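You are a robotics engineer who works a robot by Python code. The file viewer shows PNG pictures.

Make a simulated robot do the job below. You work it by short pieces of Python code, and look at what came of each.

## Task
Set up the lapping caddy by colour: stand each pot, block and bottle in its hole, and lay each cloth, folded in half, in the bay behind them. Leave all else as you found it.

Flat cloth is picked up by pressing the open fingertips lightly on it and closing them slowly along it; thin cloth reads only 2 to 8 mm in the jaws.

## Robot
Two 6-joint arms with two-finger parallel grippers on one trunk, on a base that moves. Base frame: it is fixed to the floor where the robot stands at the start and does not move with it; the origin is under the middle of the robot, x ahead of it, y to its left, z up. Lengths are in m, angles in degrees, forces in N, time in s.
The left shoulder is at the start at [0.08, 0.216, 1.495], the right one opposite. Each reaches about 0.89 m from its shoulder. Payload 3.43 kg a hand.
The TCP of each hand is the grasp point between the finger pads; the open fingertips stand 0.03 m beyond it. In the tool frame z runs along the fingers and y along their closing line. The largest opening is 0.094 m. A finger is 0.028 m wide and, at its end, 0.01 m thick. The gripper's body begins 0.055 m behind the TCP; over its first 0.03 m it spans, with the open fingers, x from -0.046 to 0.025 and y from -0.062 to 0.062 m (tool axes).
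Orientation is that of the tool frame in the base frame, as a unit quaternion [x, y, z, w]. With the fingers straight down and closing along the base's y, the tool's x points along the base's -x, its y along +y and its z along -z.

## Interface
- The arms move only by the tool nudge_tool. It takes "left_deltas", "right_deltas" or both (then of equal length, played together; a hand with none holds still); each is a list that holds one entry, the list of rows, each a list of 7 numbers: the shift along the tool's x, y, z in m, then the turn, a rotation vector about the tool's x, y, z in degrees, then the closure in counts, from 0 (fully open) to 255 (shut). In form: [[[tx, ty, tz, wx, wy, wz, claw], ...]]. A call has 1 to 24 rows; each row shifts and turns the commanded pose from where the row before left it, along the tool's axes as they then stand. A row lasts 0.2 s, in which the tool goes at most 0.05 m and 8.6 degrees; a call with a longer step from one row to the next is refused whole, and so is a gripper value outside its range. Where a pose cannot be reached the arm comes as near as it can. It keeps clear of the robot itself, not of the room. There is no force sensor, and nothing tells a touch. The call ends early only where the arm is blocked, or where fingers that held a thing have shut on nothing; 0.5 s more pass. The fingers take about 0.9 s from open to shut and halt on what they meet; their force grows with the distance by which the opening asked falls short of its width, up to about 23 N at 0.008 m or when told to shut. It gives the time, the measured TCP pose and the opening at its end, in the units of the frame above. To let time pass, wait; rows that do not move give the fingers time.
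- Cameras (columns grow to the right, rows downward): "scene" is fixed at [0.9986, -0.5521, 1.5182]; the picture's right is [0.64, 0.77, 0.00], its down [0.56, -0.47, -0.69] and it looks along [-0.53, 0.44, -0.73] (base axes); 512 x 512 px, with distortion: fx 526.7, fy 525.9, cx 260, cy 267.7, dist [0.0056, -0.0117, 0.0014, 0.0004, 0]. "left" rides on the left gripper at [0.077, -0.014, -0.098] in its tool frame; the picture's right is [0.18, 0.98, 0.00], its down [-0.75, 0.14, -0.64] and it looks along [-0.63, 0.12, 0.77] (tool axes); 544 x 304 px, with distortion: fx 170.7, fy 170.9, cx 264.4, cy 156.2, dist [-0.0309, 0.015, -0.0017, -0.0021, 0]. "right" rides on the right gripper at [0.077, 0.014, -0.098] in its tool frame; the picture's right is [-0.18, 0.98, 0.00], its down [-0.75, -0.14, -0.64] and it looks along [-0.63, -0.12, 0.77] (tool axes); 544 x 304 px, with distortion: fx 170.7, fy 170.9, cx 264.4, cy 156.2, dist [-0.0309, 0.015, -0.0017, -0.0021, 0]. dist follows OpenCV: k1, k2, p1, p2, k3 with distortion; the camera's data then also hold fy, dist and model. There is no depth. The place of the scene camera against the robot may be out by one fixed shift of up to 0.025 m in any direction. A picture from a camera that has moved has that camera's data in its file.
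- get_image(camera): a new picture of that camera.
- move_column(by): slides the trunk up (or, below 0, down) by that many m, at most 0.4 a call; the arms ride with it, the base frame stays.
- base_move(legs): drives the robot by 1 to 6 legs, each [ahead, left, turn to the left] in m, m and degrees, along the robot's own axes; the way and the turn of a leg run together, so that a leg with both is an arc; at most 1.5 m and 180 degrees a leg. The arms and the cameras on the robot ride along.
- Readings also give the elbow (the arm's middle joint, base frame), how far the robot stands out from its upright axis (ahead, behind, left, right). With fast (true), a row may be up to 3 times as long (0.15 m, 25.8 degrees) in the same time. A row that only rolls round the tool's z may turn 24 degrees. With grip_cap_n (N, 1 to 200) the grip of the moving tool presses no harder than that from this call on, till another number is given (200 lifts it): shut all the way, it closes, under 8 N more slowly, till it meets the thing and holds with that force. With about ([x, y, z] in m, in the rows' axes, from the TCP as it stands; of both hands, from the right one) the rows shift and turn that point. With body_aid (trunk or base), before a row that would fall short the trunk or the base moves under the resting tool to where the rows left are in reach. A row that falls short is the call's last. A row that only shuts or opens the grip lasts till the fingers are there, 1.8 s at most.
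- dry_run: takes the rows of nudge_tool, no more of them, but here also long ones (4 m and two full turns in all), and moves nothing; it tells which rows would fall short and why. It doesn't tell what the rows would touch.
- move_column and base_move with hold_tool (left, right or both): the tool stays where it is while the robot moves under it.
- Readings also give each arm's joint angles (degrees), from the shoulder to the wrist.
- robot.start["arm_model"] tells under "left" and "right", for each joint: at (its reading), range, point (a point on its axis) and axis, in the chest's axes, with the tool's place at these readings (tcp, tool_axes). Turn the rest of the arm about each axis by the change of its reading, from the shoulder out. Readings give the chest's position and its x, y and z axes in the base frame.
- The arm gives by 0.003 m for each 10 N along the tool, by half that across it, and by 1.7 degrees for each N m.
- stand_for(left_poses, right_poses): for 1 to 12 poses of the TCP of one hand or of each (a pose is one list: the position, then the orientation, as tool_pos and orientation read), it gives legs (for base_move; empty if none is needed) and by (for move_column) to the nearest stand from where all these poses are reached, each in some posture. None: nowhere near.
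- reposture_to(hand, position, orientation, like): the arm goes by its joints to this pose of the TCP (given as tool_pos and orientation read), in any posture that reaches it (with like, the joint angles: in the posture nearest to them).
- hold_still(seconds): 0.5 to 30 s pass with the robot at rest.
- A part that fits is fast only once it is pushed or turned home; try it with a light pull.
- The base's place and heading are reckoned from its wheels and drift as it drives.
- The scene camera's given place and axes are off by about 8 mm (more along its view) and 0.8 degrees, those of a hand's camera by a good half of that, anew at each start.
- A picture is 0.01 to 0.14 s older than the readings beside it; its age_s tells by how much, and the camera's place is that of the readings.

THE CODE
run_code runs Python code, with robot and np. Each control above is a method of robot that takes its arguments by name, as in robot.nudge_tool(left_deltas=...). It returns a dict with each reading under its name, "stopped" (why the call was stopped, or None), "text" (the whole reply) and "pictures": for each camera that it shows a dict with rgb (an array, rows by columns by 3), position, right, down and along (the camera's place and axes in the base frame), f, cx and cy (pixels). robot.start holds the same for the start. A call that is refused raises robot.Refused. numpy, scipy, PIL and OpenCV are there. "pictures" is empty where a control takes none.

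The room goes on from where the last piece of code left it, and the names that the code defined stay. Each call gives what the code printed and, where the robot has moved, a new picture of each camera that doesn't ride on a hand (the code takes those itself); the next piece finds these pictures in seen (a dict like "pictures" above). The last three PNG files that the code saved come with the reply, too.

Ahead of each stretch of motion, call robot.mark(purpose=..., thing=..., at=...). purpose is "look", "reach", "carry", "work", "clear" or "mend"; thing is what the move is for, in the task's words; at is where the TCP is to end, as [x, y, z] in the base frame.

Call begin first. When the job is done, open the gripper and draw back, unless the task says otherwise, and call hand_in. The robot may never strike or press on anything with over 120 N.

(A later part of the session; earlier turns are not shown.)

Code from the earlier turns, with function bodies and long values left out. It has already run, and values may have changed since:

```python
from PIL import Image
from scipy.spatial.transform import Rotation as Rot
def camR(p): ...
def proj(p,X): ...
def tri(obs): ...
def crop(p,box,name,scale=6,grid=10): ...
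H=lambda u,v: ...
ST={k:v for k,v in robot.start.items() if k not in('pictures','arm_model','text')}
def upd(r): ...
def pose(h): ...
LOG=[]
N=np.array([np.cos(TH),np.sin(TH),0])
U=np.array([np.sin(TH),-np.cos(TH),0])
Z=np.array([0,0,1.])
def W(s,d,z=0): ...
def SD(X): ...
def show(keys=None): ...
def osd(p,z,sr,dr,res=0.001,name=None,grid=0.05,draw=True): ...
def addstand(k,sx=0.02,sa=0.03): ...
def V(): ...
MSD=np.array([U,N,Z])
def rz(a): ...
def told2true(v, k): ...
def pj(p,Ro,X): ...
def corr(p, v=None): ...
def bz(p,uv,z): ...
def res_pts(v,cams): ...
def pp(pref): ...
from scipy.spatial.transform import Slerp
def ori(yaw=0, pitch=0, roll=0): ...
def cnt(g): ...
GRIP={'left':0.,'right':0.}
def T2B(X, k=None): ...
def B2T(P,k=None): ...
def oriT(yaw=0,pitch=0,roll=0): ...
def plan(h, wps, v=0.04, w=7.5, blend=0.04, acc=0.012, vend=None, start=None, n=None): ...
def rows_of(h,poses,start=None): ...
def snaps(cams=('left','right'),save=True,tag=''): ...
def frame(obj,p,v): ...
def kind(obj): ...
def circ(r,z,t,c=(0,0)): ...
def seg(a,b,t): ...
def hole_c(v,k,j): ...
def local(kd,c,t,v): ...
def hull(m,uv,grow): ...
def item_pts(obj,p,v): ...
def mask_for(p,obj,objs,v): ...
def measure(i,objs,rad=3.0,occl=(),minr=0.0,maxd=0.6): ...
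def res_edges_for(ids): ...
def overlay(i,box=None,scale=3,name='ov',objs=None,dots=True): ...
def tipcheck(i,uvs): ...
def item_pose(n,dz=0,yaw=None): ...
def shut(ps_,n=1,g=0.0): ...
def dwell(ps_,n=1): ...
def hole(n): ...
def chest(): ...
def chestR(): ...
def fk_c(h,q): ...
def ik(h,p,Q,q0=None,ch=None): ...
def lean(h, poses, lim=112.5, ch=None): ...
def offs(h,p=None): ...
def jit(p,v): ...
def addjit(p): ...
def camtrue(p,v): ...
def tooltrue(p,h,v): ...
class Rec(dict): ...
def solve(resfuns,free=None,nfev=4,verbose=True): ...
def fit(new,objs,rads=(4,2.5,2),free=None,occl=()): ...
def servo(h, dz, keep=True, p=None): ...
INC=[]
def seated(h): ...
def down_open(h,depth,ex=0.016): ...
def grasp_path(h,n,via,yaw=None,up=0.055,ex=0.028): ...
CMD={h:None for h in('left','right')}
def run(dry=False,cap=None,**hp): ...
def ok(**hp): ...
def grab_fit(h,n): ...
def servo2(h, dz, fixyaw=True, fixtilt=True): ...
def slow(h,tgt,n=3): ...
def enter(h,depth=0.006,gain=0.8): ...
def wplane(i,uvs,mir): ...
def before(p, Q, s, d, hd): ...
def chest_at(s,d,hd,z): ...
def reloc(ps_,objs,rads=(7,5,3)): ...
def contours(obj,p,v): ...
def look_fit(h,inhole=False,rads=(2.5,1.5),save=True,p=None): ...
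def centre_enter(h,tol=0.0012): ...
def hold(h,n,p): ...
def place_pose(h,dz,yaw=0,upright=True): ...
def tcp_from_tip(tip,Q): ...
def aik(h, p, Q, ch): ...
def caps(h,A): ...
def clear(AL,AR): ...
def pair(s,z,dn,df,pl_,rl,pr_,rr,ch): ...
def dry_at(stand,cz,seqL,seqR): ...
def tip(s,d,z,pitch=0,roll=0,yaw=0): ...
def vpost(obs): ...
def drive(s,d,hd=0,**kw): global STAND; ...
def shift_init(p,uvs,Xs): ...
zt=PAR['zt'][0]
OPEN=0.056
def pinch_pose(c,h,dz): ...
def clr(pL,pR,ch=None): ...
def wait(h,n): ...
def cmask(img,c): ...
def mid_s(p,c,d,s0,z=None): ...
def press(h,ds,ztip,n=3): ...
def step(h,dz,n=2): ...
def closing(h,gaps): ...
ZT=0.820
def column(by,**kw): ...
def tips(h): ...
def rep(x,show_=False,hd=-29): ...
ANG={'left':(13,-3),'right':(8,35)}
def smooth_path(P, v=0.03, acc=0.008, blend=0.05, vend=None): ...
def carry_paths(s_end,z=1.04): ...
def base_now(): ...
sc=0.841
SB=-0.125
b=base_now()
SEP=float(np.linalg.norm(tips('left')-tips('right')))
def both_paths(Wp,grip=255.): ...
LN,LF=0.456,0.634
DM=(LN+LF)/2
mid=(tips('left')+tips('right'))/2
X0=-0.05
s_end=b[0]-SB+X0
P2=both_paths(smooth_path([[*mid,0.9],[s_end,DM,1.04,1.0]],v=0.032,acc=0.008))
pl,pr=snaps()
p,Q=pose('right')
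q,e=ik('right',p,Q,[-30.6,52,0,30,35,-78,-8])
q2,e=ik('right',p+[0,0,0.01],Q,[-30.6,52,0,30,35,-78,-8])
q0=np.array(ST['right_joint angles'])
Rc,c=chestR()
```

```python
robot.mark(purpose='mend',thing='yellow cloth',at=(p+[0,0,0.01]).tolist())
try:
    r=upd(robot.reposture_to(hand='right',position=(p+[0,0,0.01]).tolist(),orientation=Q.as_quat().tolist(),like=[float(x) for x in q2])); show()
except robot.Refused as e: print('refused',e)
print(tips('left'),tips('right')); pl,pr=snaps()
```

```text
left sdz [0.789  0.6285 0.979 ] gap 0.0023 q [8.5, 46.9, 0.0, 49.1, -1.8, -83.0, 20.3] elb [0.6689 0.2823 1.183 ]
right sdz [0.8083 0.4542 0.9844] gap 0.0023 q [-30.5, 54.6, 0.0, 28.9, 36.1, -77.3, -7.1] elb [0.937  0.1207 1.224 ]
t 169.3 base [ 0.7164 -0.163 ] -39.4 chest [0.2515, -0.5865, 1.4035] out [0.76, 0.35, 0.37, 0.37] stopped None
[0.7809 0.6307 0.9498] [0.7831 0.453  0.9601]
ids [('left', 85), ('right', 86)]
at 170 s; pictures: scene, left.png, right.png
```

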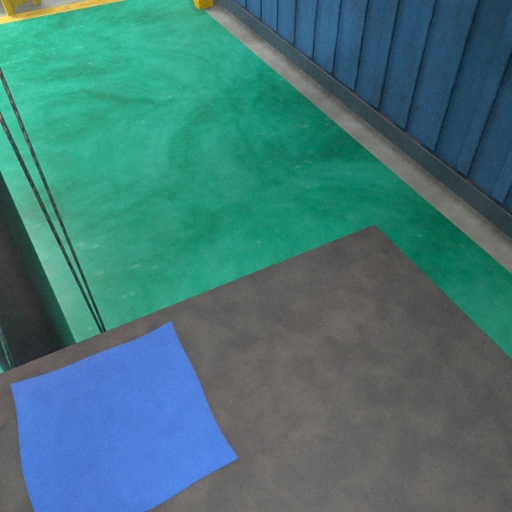

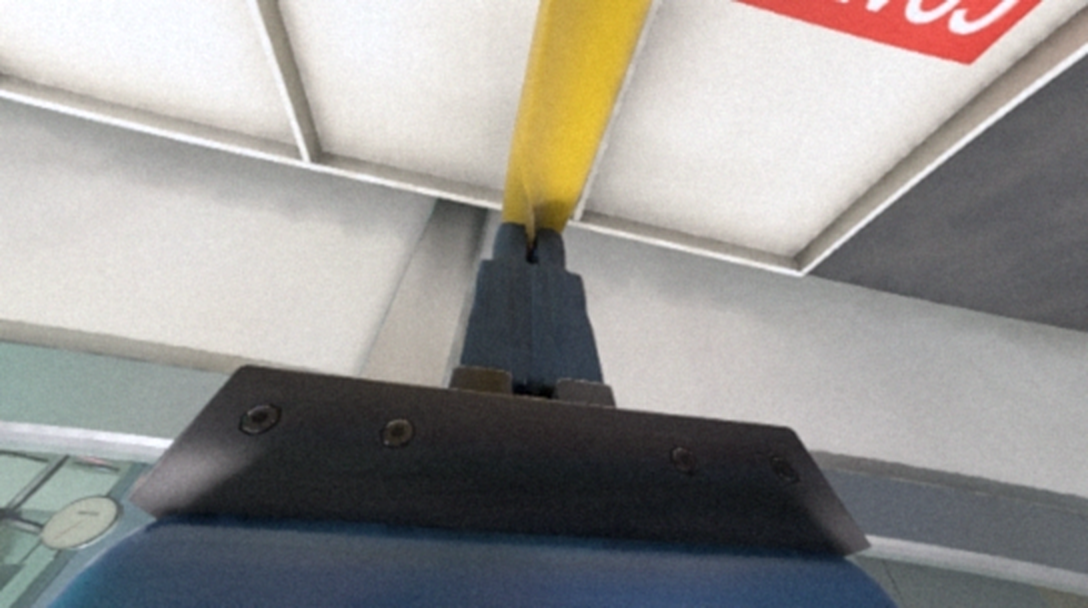

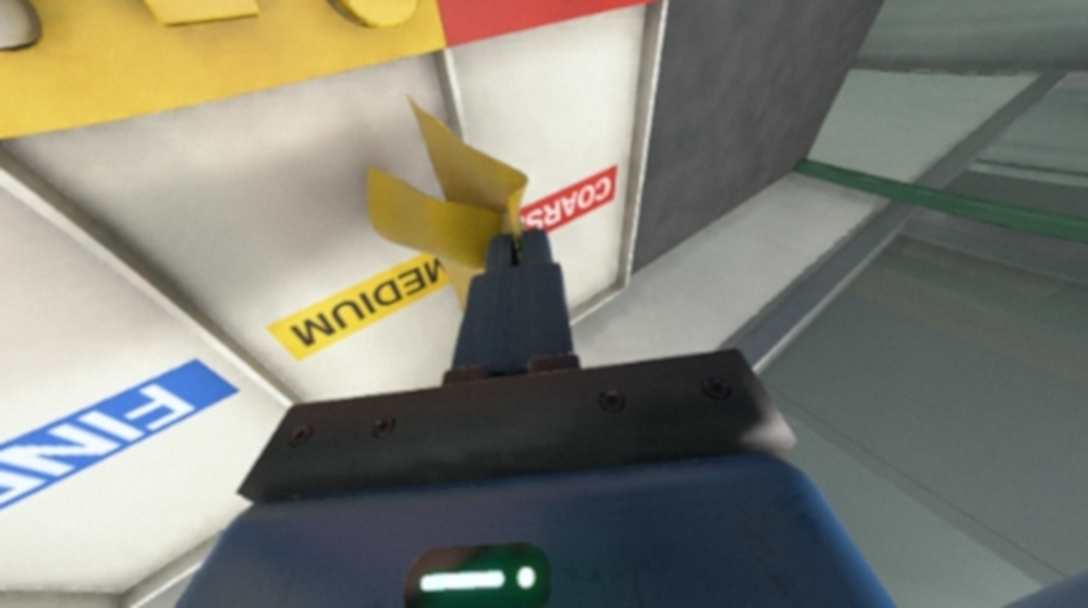

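```python
FL=ZT+0.004
def lay_paths(sc,pts,v=0.016):
    # pts: (x from the bay's middle, tip height over its floor, share of the right hand's extra height)
    t0={h:tips(h) for h in ANG}; m=(t0['left']+t0['right'])/2
    Wp=smooth_path([[m[0],m[1],m[2],0,1]]+[[sc+x,DM,FL+hh,e,0] for x,hh,e in pts],v=v,acc=0.006,blend=0.015,vend=0.005)
    out={'left':[],'right':[]}
    for s,d,z,e,k in Wp:
        for h,sg in(('left',1),('right',-1)):
            off=k*(t0[h]-m)+(1-k)*np.array([0,sg*SEP/2,0])
            out[h].append((*tip(s+off[0],d+off[1],z+off[2]+(0.007*e if h=='right' else 0),*ANG[h]),255.))
    return out
LAY=[(-0.105,0.125,0),(-0.10,0.114,0),(-0.08,0.106,0),(-0.05,0.093,0),(-0.018,0.071,0.2),(0.02,0.04,0.6),(0.046,0.010,1)]
P2=lay_paths(sc,LAY); print(base_now(),len(P2['left']))
for cz in(1.26,1.25,1.24):
    Rc,c=chestR(); ch=(Rc,np.r_[c[:2],cz])
    print(cz,[(round(max(aik(h,p,Q,ch)['D'] for p,Q,g in P2[h]),3),round(max(aik(h,p,Q,ch)['wb'] for p,Q,g in P2[h]))) for h in P2],min(clr(P2['left'],P2['right'],ch)))
```

```text
(np.float64(0.7145149079733294), np.float64(-0.16820529252479205), np.float64(-28.048666036578847)) 17
1.26 [(np.float64(0.684), 105), (np.float64(0.673), 99)] 0.023
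1.25 [(np.float64(0.681), 106), (np.float64(0.669), 100)] 0.021
1.24 [(np.float64(0.679), 107), (np.float64(0.666), 101)] 0.02
at 170 s; pictures: none, as the robot has not moved
```

```python
ANG2={'left':(20,0),'right':(11,35)}
def lay_paths(sc,pts,v=0.016):
    t0={h:tips(h) for h in ANG}; m=(t0['left']+t0['right'])/2
    Wp=smooth_path([[m[0],m[1],m[2],0,1]]+[[sc+x,DM,FL+hh,e,0] for x,hh,e in pts],v=v,acc=0.006,blend=0.015,vend=0.005)
    out={'left':[],'right':[]}
    for s,d,z,e,k in Wp:
        for h,sg in(('left',1),('right',-1)):
            off=k*(t0[h]-m)+(1-k)*np.array([0,sg*SEP/2,0]); a=np.array(ANG[h])*(1-e)+np.array(ANG2[h])*e
            out[h].append((*tip(s+off[0],d+off[1],z+off[2]+(0.007*e if h=='right' else 0),*a),255.))
    return out
LAY=[(-0.105,0.125,0),(-0.10,0.114,0),(-0.08,0.106,0.05),(-0.05,0.093,0.2),(-0.018,0.071,0.45),(0.02,0.04,0.8),(0.046,0.011,1)]
P2=lay_paths(sc,LAY)
for cz in(1.26,1.25):
    Rc,c=chestR(); ch=(Rc,np.r_[c[:2],cz])
    print(cz,[(round(max(aik(h,p,Q,ch)['D'] for p,Q,g in P2[h]),3),round(max(aik(h,p,Q,ch)['wb'] for p,Q,g in P2[h]))) for h in P2],clr(P2['left'],P2['right'],ch))
robot.mark(purpose='carry',thing='yellow cloth',at=P2['right'][-1][0].tolist())
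column(1.25-ST['chest position'][2],hold_tool='both'); print(tips('left'),tips('right'))
P2=lay_paths(sc,LAY); print(ok(**P2))
```

```text
1.26 [(np.float64(0.669), 105), (np.float64(0.663), 99)] [0.028, 0.026, 0.024, 0.023, 0.027, 0.031, 0.032, 0.031, 0.029, 0.028, 0.026, 0.025, 0.023, 0.022, 0.021, 0.02, 0.02]
1.25 [(np.float64(0.666), 106), (np.float64(0.66), 100)] [0.027, 0.025, 0.022, 0.021, 0.025, 0.029, 0.032, 0.031, 0.029, 0.028, 0.026, 0.025, 0.023, 0.022, 0.021, 0.02, 0.02]
left sdz [0.7894 0.6289 0.9798] gap 0.0023 q [8.5, 53.1, 0.0, 64.9, -1.8, -105.0, 19.6] elb [0.6762 0.3031 1.063 ]
right sdz [0.8076 0.4548 0.9851] gap 0.0023 q [-30.6, 55.0, 0.0, 55.6, 35.6, -99.5, 8.8] elb [0.9368 0.1217 1.074 ]
t 172.7 base [ 0.7164 -0.163 ] -39.4 chest [0.2515, -0.5866, 1.251] out [0.76, 0.35, 0.37, 0.37] stopped None
[0.7813 0.631  0.9506] [0.7824 0.4535 0.9608]
17 rows: every row is in reach
True
at 173 s; pictures: scene
```

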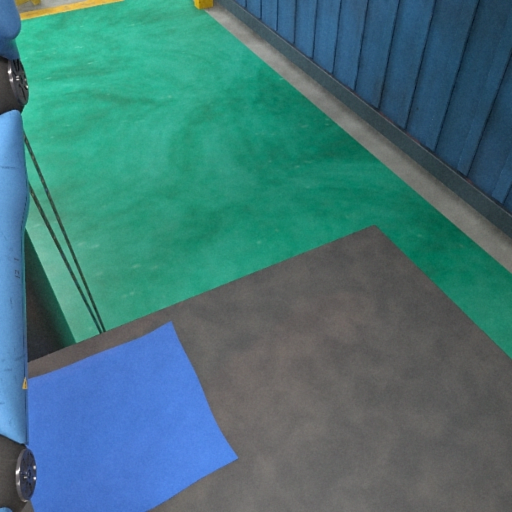

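```python
P2=lay_paths(sc,LAY[:5])
run(**P2); print(tips('left'),tips('right')); pl,pr=snaps()
```

```text
left at [0.8219 0.6253 0.9228] err mm [-0.2 -0.4 -1. ] deg [-0.02 -0.24  0.07] gap 0.0023 t 175.7 chest z 1.2509
right at [0.8414 0.4521 0.9218] err mm [ 1.2  0.1 -0.6] deg [ 0.14 -0.04  0.02] gap 0.0023 t 175.7 chest z 1.2509
[0.8229 0.6336 0.894 ] [0.8242 0.4561 0.8976]
ids [('left', 87), ('right', 88)]
at 176 s; pictures: scene, left.png, right.png
```

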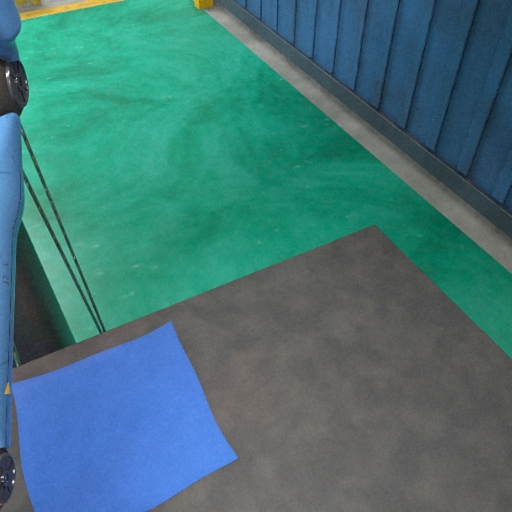

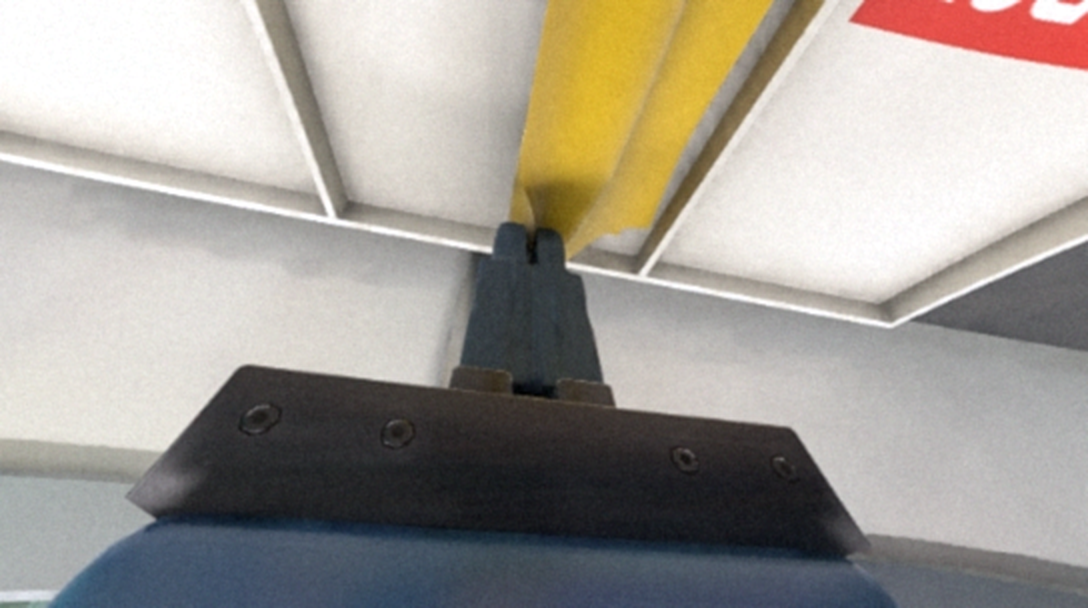

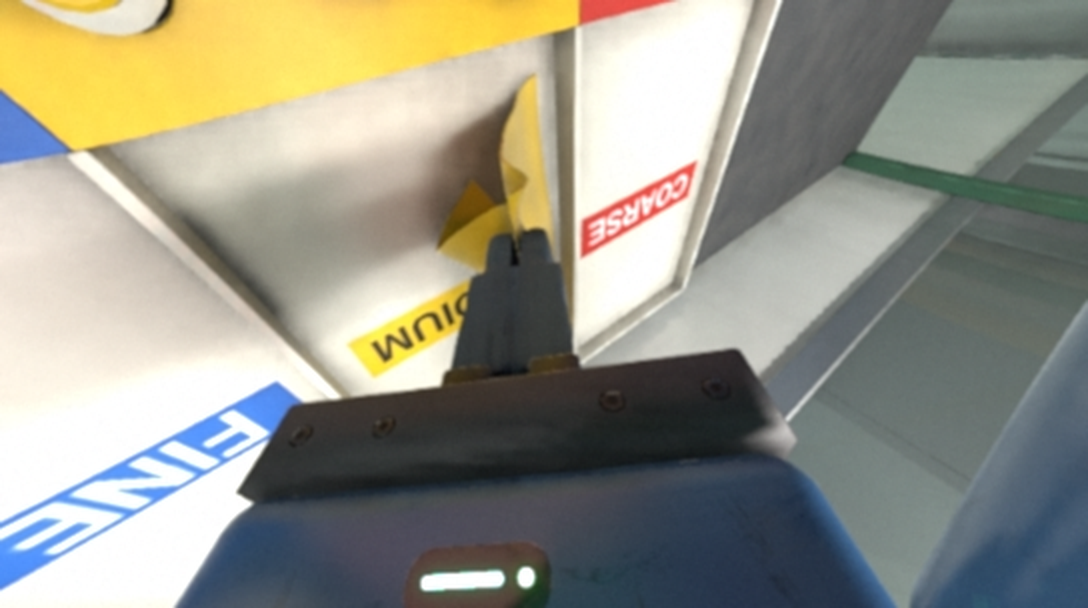

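```python
def bright(p,g=0.7,k=1.15):
    q=dict(p); q['rgb']=np.clip((p['rgb']/255.)**g*255*k,0,255).astype('u1'); return q
crop(pr,(190,20,310,160),'c1',7); crop(pl,(230,0,400,150),'c2',6)
print(bz(pr,[H(533,73),H(472,179),H(437,248),H(575,285)],zt+0.005))
print(bz(pl,[H(650,227),H(770,2),H(610,234)],zt+0.005))
```

```text
[[0.7661 0.4073 0.8336]
 [0.8131 0.448  0.8336]
 [0.8448 0.4791 0.8336]
 [0.7356 0.5776 0.8336]]
[[0.7486 0.6573 0.8336]
 [0.7548 0.5542 0.8336]
 [0.7694 0.6685 0.8336]]
at 176 s; pictures: c1.png, c2.png
```

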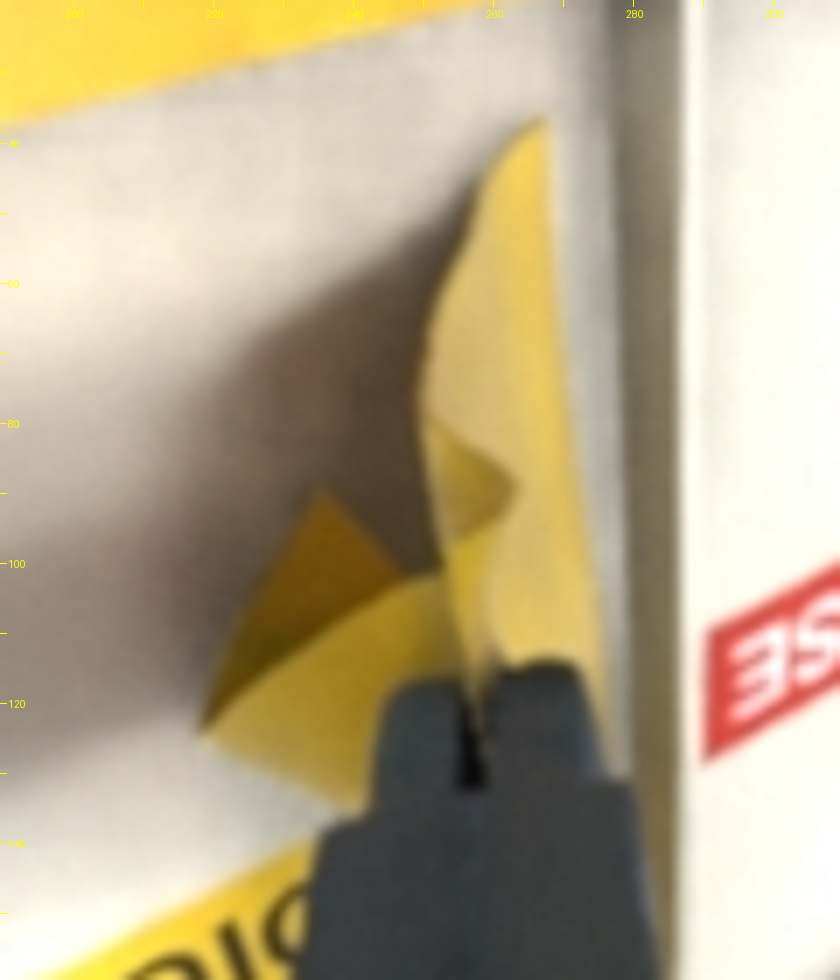

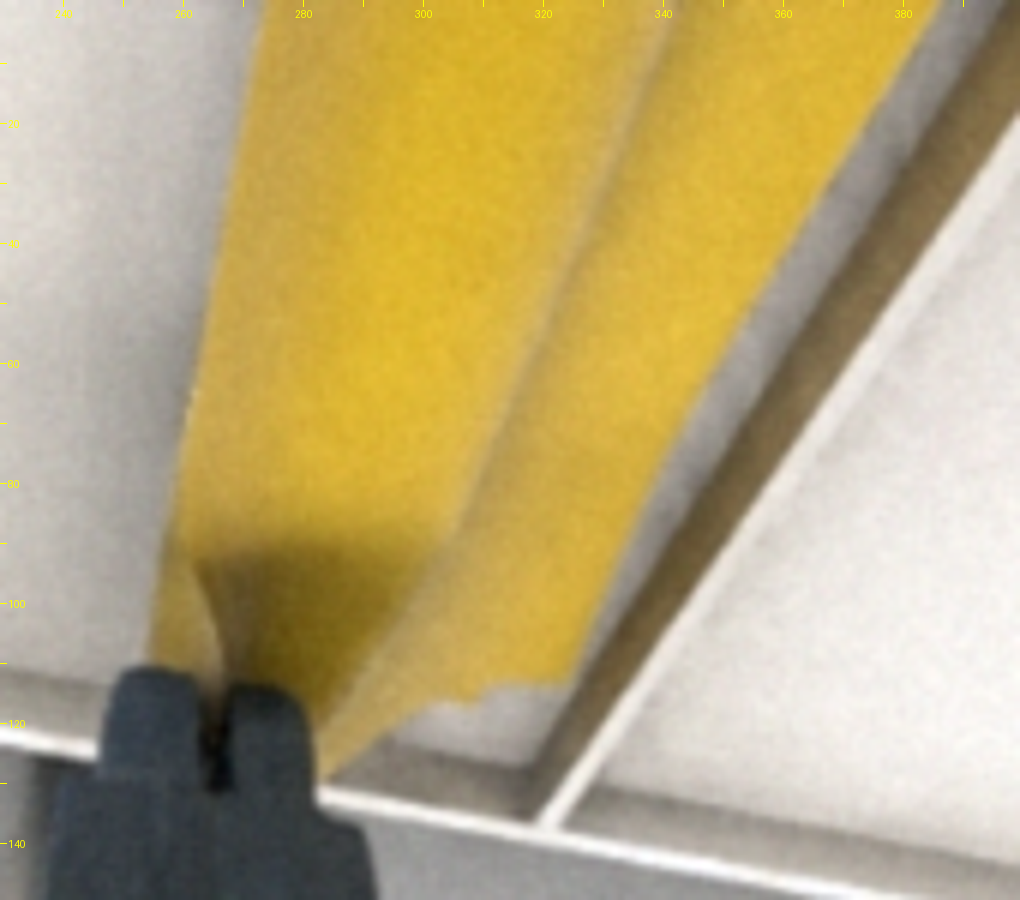

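```python
def shift_paths(ds,dd,dz,angs,n=None,v=0.014,dzR=0):
    t0={h:tips(h) for h in ANG}; out={}
    Wp=smooth_path([[0,0,0,0],[ds,dd,dz,1]],v=v,acc=0.006,vend=0.005)
    for h in ANG:
        Q0=pose(h)[1]; sl=Slerp([0,1],Rot.concatenate([Q0,oriT(0,*angs[h])])); out[h]=[]
        for s,d,z,f in Wp:
            Q=sl(min(f,1)); out[h].append((tcp_from_tip(T2B(t0[h]+[s,d,z+(dzR*f if h=='right' else 0)]),Q),Q,GRIP[h]))
    return out
P2=shift_paths(0.036,0.006,-0.004,{'left':(19,0),'right':(7,35)})
print([(round(max(aik(h,p,Q,chestR())['D'] for p,Q,g in P2[h]),3)) for h in P2],min(clr(P2['left'],P2['right'])))
if ok(**P2):
    run(**P2); print(tips('left'),tips('right')); pl,pr=snaps(save=False); crop(pr,(190,20,330,160),'c1',7); crop(pl,(230,0,400,150),'c2',6)
```

```text
[np.float64(0.647), np.float64(0.661)] 0.018
5 rows: every row is in reach
left at [0.859  0.6307 0.9186] err mm [0.1 0.8 0.2] deg [-0.02  0.02  0.06] gap 0.0023 t 177.1 chest z 1.2509
right at [0.877  0.4596 0.9183] err mm [-0.4  0.4  0.4] deg [ 0.13 -0.18 -0.19] gap 0.0023 t 177.1 chest z 1.2509
[0.859  0.6404 0.8902] [0.8599 0.4627 0.8939]
ids [('left', 89), ('right', 90)]
at 177 s; pictures: scene, c1.png, c2.png
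```

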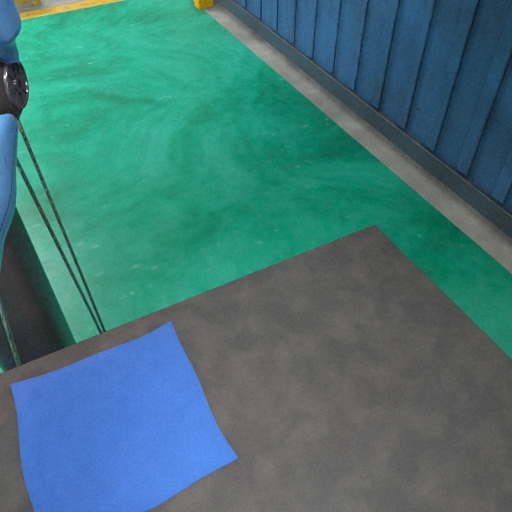

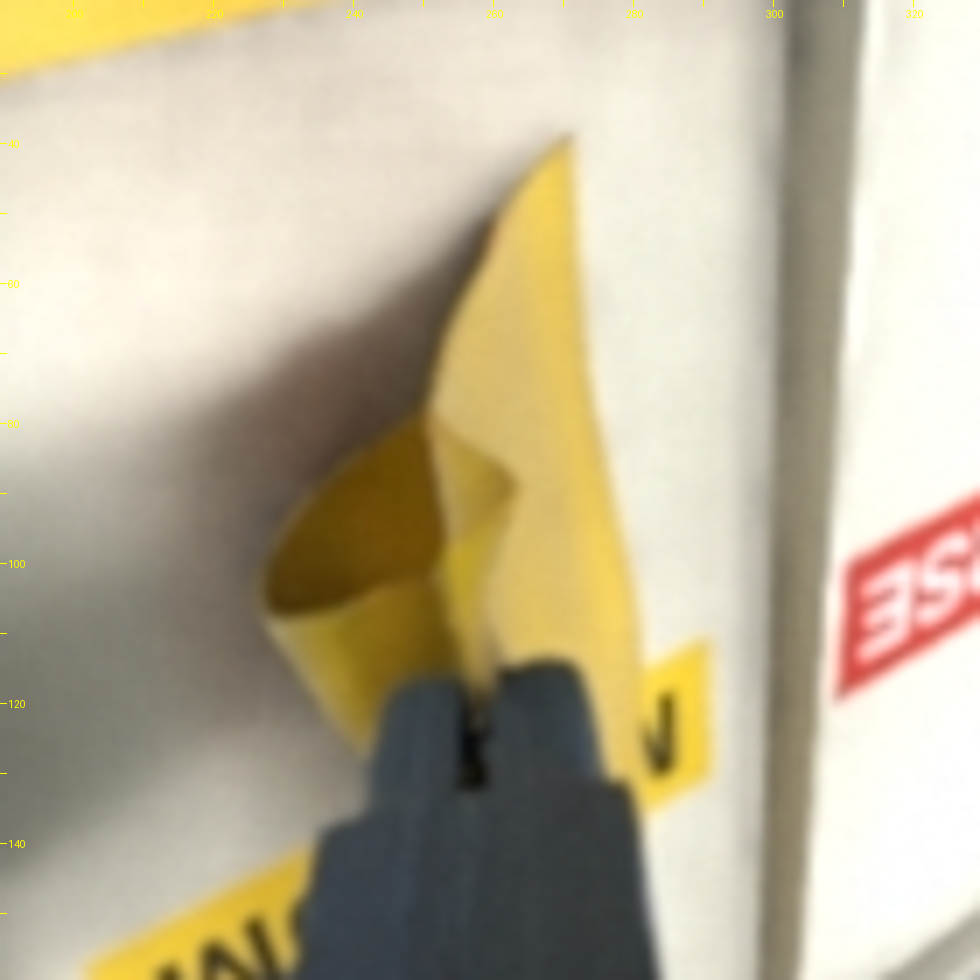

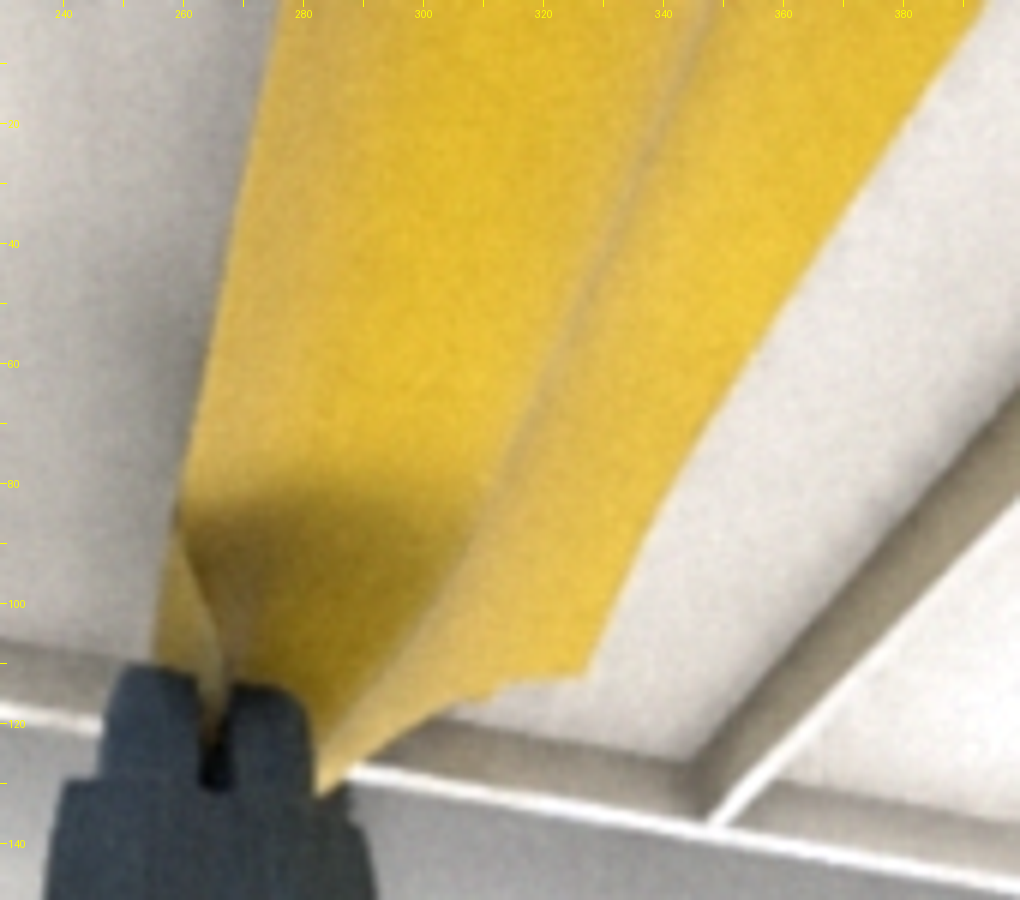

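```python
print(bz(pl,[(326.5,112),(392,2)],zt+0.007),bz(pr,[(271,39),(281,110)],zt+0.007))
tl=tips('left')
P2=shift_paths(sc+0.054-tl[0],0.0,FL+0.011-tl[2],{'left':(21,0),'right':(11,35)},v=0.014,dzR=0.003)
print([(round(max(aik(h,p,Q,chestR())['D'] for p,Q,g in P2[h]),3)) for h in P2],min(clr(P2['left'],P2['right'])))
if ok(**P2):
    run(**P2); print(tips('left'),tips('right')); pl,pr=snaps()
```

```text
[[0.7831 0.662  0.8356]
 [0.7884 0.5617 0.8356]] [[0.7989 0.4143 0.8356]
 [0.791  0.502  0.8356]]
[np.float64(0.673), np.float64(0.668)] 0.018
7 rows: every row is in reach
left at [0.8951 0.6288 0.864 ] err mm [ 0.1 -0.8  1. ] deg [0.06 0.23 0.07] gap 0.0023 t 178.9 chest z 1.251
right at [0.9133 0.4574 0.8656] err mm [ 0.1 -0.6 -0.2] deg [-0.13 -0.34  0.04] gap 0.0023 t 178.9 chest z 1.251
[0.8949 0.6396 0.836 ] [0.8962 0.462  0.8414]
ids [('left', 91), ('right', 92)]
at 179 s; pictures: scene, left.png, right.png
```

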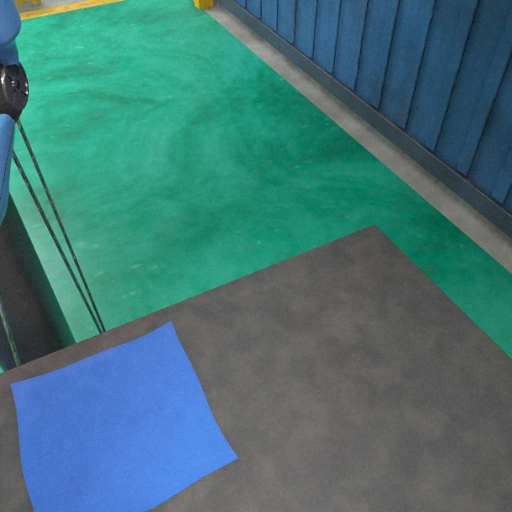

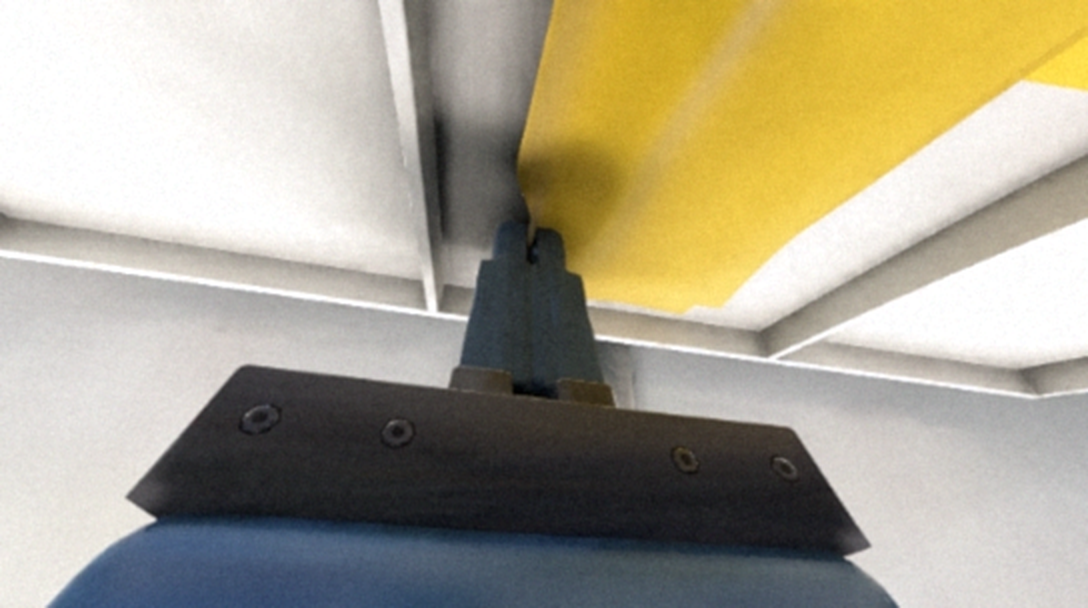

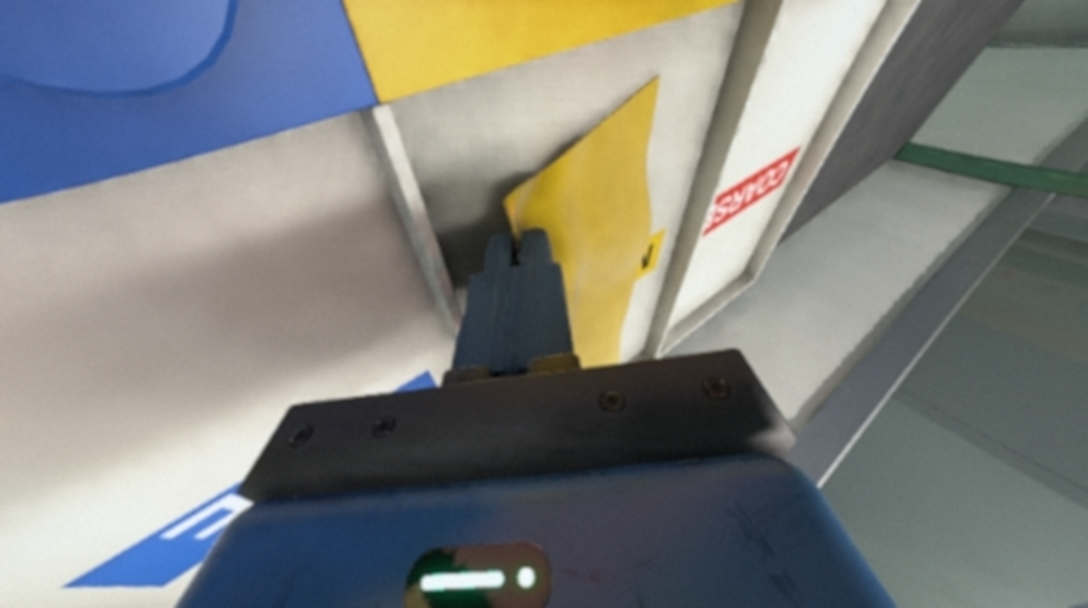

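```python
def release_paths():
    out={}
    for h,g,dx in(('left',0.026,0.012),('right',0.022,0.028)):
        p,Q=pose(h); c=cnt(g); dv=dx*U+0.045*Z-0.004*N
        out[h]=[(p,Q,c),(p,Q,c)]+[(p+dv*f,Q,c) for f in(0.12,0.35,0.65,0.88,1.0)]
    return out
P2=release_paths()
if ok(**P2):
    robot.mark(purpose='clear',thing='yellow cloth',at=P2['right'][-1][0].tolist())
    run(**P2); pl,pr=snaps()
```

```text
7 rows: every row is in reach
left at [0.9058 0.6261 0.908 ] err mm [-1.3  1.2 -1. ] deg [0.05 0.18 0.05] gap 0.0263 t 181.8 chest z 1.2509
right at [0.941  0.4535 0.9109] err mm [-0.3 -0.1  0.3] deg [-0.1  -0.27  0.03] gap 0.0223 t 181.8 chest z 1.2509
ids [('left', 93), ('right', 94)]
at 182 s; pictures: scene, left.png, right.png
```

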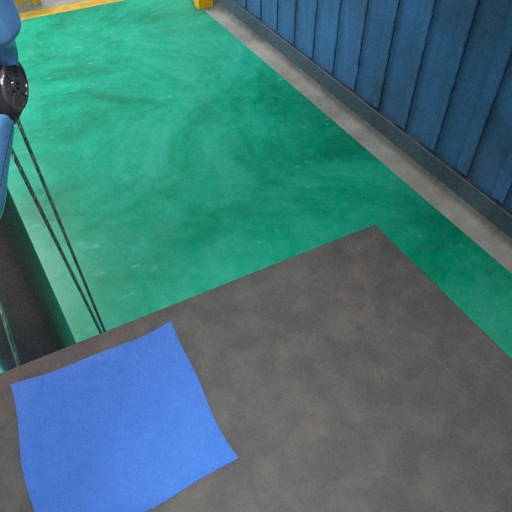

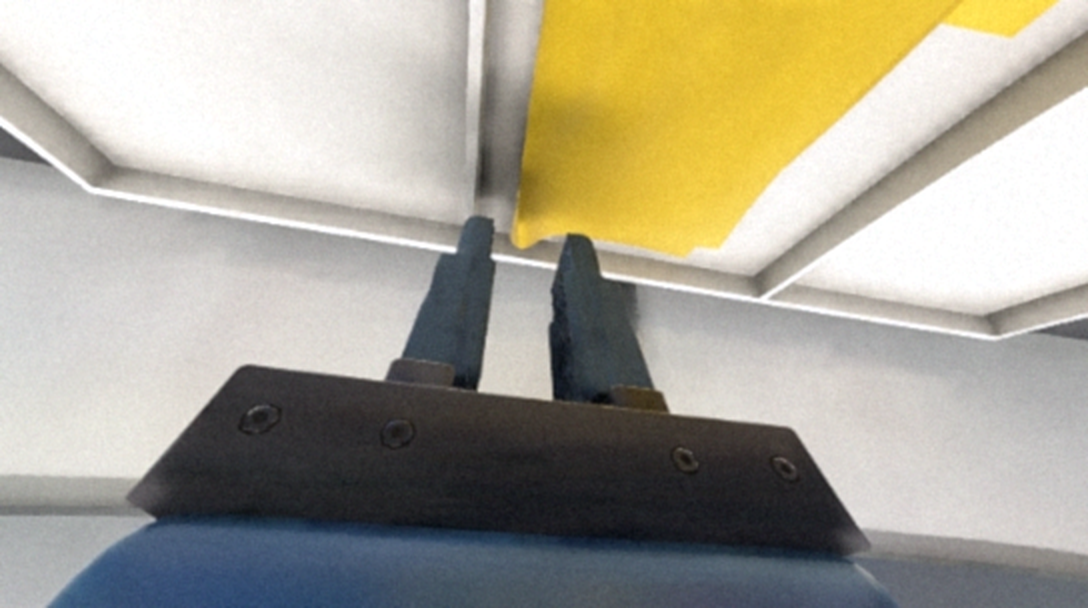

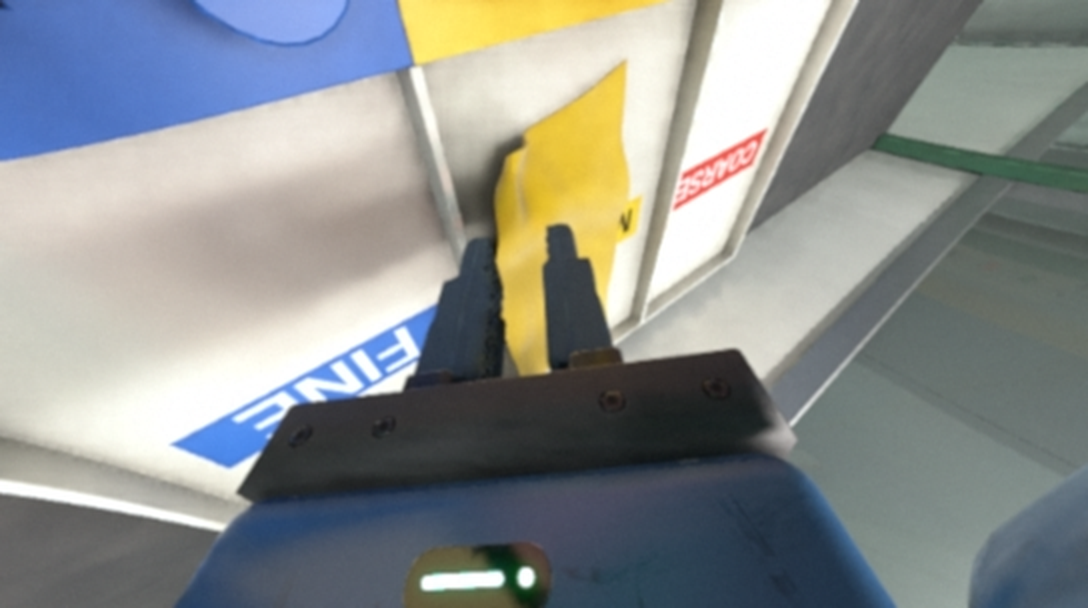

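```python
column(0.158)
for h in CMD: CMD[h]=None
pl,pr=snaps(save=False)
fit([pr['id']],INC+['cad'],rads=(3,2))
a=osd(corr(pr),zt+0.008,(0.72,1.0),(0.36,0.72),0.0005); b_=osd(corr(pl),zt+0.008,(0.72,1.0),(0.36,0.72),0.0005); c_=osd(corr(LOG[94]),zt+0.008,(0.72,1.0),(0.36,0.72),0.0005)
im=Image.new('RGB',(a.width*3,a.height)); im.paste(a,(0,0)); im.paste(b_,(a.width,0)); im.paste(c_,(2*a.width,0)); im.save('o1.png')
crop(pr,(130,20,330,180),'c1',6); crop(LOG[94],(220,10,340,170),'c2',6)
```

```text
left sdz [0.915  0.6299 1.0654] gap 0.0263 q [-3.7, 57.7, 0.0, 41.1, -11.2, -81.0, 31.9] elb [0.7435 0.2864 1.245 ]
right sdz [0.9497 0.4571 1.0679] gap 0.0223 q [-17.8, 53.0, 0.0, 46.4, 36.2, -94.6, -9.2] elb [1.0063 0.1095 1.219 ]
t 184.3 base [ 0.7164 -0.163 ] -39.4 chest [0.2518, -0.5869, 1.4075] out [0.82, 0.35, 0.36, 0.37] stopped None
ids [('left', 95), ('right', 96)]
rms 0.468 params 507
at 184 s; pictures: scene, o1.png, c1.png, c2.png
```

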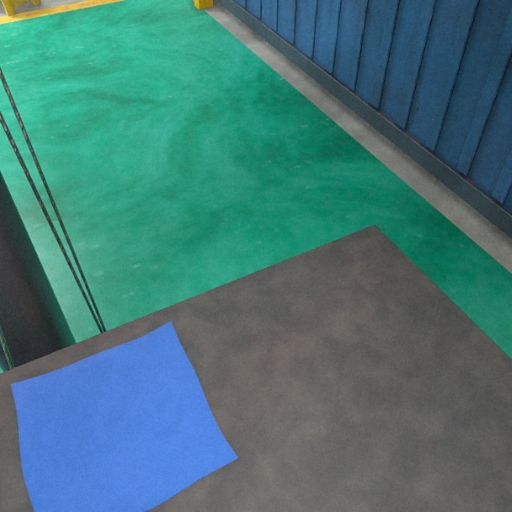

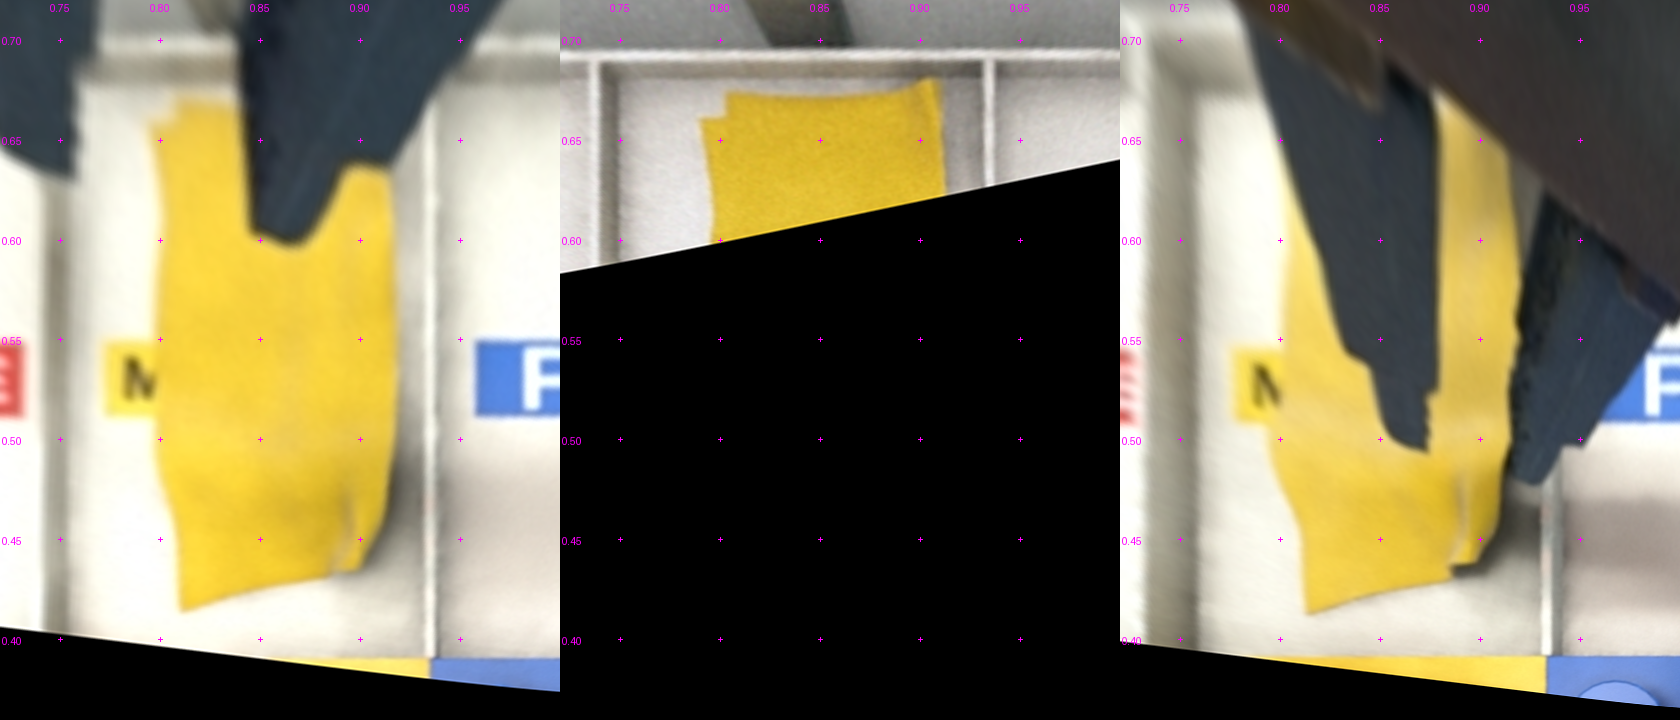

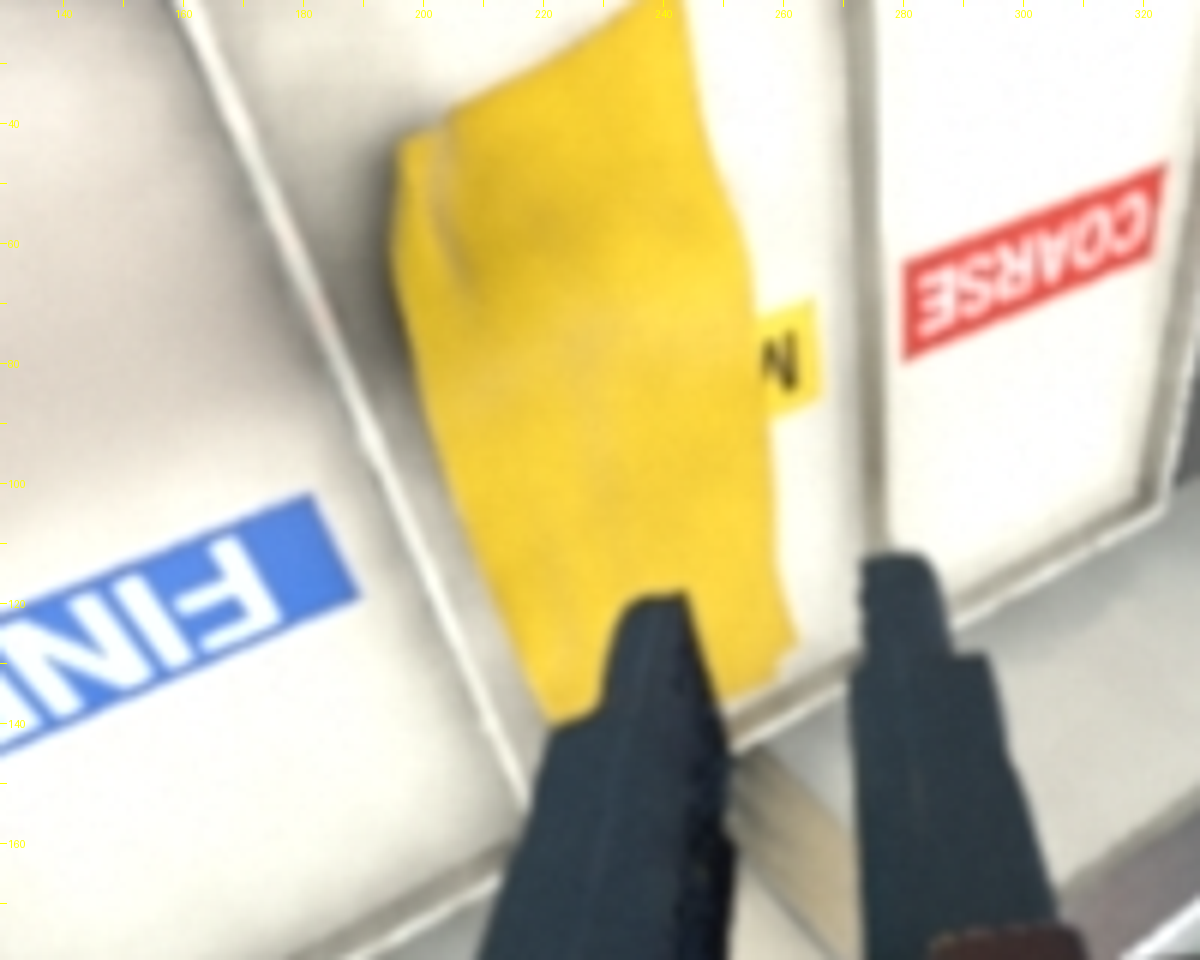

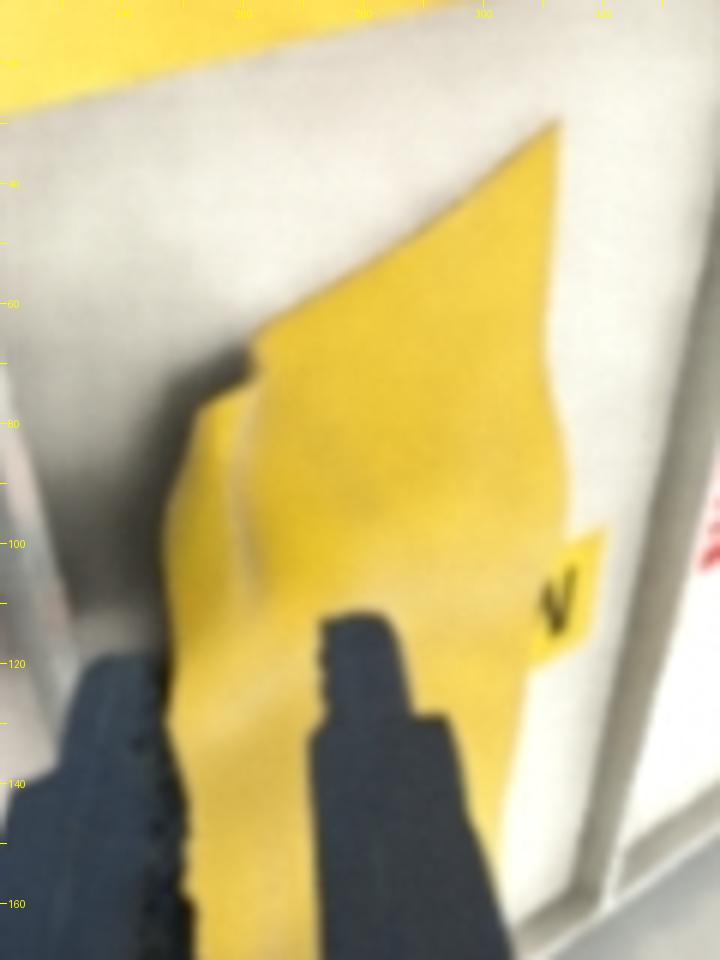

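```python
fit([94,92,90],INC+['cad'],rads=(3,2))
def tri2(*obs):
    X,e=tri([(corr(LOG[i]),uv) for i,uv in obs]); x=SD(X); return np.r_[x[:2],x[2]-zt-0.004].round(4),e
crop(LOG[96],(180,0,280,90),'c1',10)
print('fold end',tri2((96,(195.5,44)),(94,(253,78))))
print('kink',tri2((96,(204,37.5)),(94,(261.5,65))))
print('label corner',tri2((96,(265.3,69.3)),(94,(320.5,96.5))))
print('far fold end',tri2((93,H(522,247)),(95,tuple(proj(corr(LOG[95]),W(0.906,0.680,zt+0.008))))))
```

```text
rms 0.468 params 525
fold end (array([0.9039, 0.4332, 0.0164]), [array([-0.1,  0.2]), array([ 0.1, -0.2])])
kink (array([0.8833, 0.4313, 0.0018]), [array([ 0. , -0.1]), array([-0. ,  0.1])])
label corner (array([ 0.7665,  0.5162, -0.004 ]), [array([ 0.1, -0.1]), array([-0.1,  0.2])])
far fold end (array([0.9049, 0.6734, 0.0162]), [array([-1.4, -0.1]), array([1. , 0.1])])
at 184 s; pictures: c1.png
```

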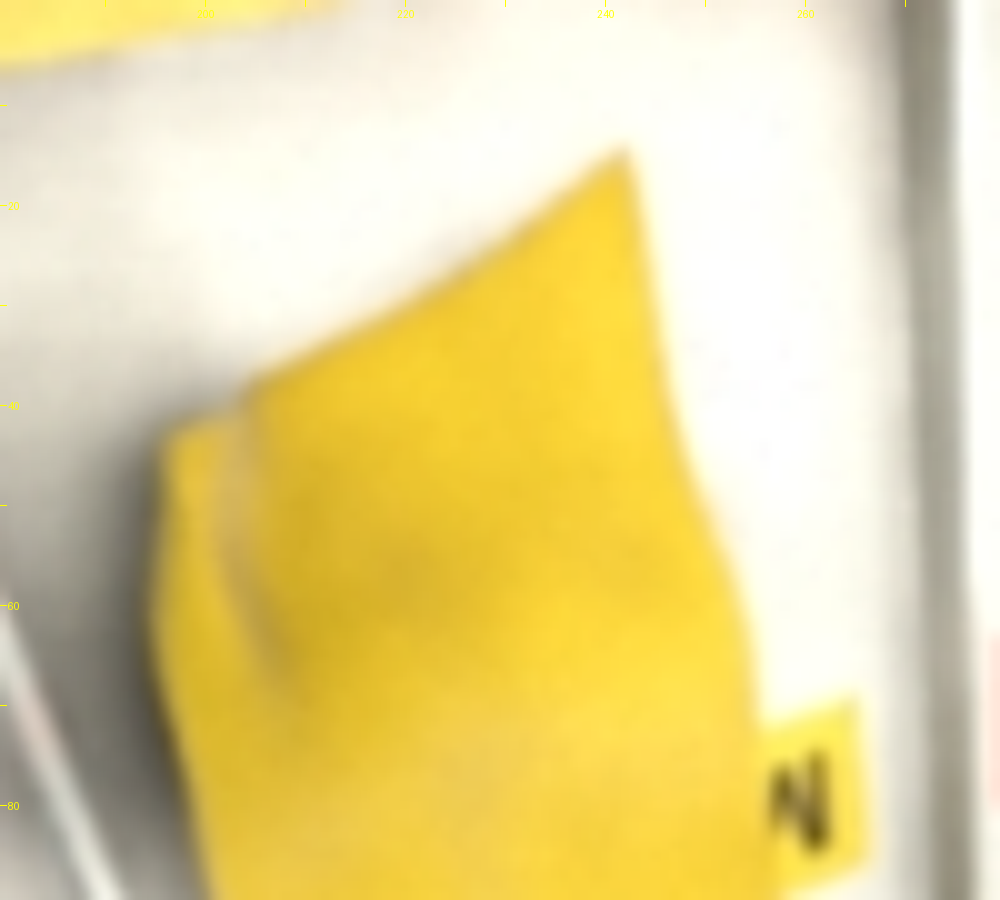

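```python
DN,DF=0.064,0.264
CL={'b':(0.549,0.557),'r':(0.838,0.846)}
def pinch_pose(c,h,dz): 
    return tip(CL[c][0 if h=='right' else 1],DN if h=='right' else DF,ZT+dz,0,0,-2)
pR=lean('right',plan('right',[(*tip(0.875,0.21,0.94,8,8),OPEN)],v=0.04))
pL=lean('left',plan('left',[(*tip(0.872,0.41,0.95,16,0),OPEN)],n=len(pR),v=0.04))
print(clr(pL,pR))
if ok(left=pL,right=pR):
    robot.mark(purpose='reach',thing='red cloth',at=pinch_pose('r','right',0)[0].tolist())
    run(left=pL,right=pR); pl,pr=snaps(save=False); crop(pl,(150,20,390,200),'c1',5); crop(pr,(180,100,360,200),'c2',6)
```

```text
[0.032, 0.03, 0.028, 0.025, 0.024, 0.024, 0.025, 0.027, 0.029, 0.03]
10 rows: every row is in reach
left at [0.8719 0.4018 0.9794] err mm [-0.1  0.1  0.6] deg [-0.01 -0.48 -0.08] gap 0.0563 t 186.9 chest z 1.4076
right at [0.8785 0.2056 0.97  ] err mm [-0.7 -0.3  0.6] deg [ 0.18  0.44 -0.04] gap 0.0563 t 186.9 chest z 1.4076
ids [('left', 97), ('right', 98)]
at 187 s; pictures: scene, c1.png, c2.png
```

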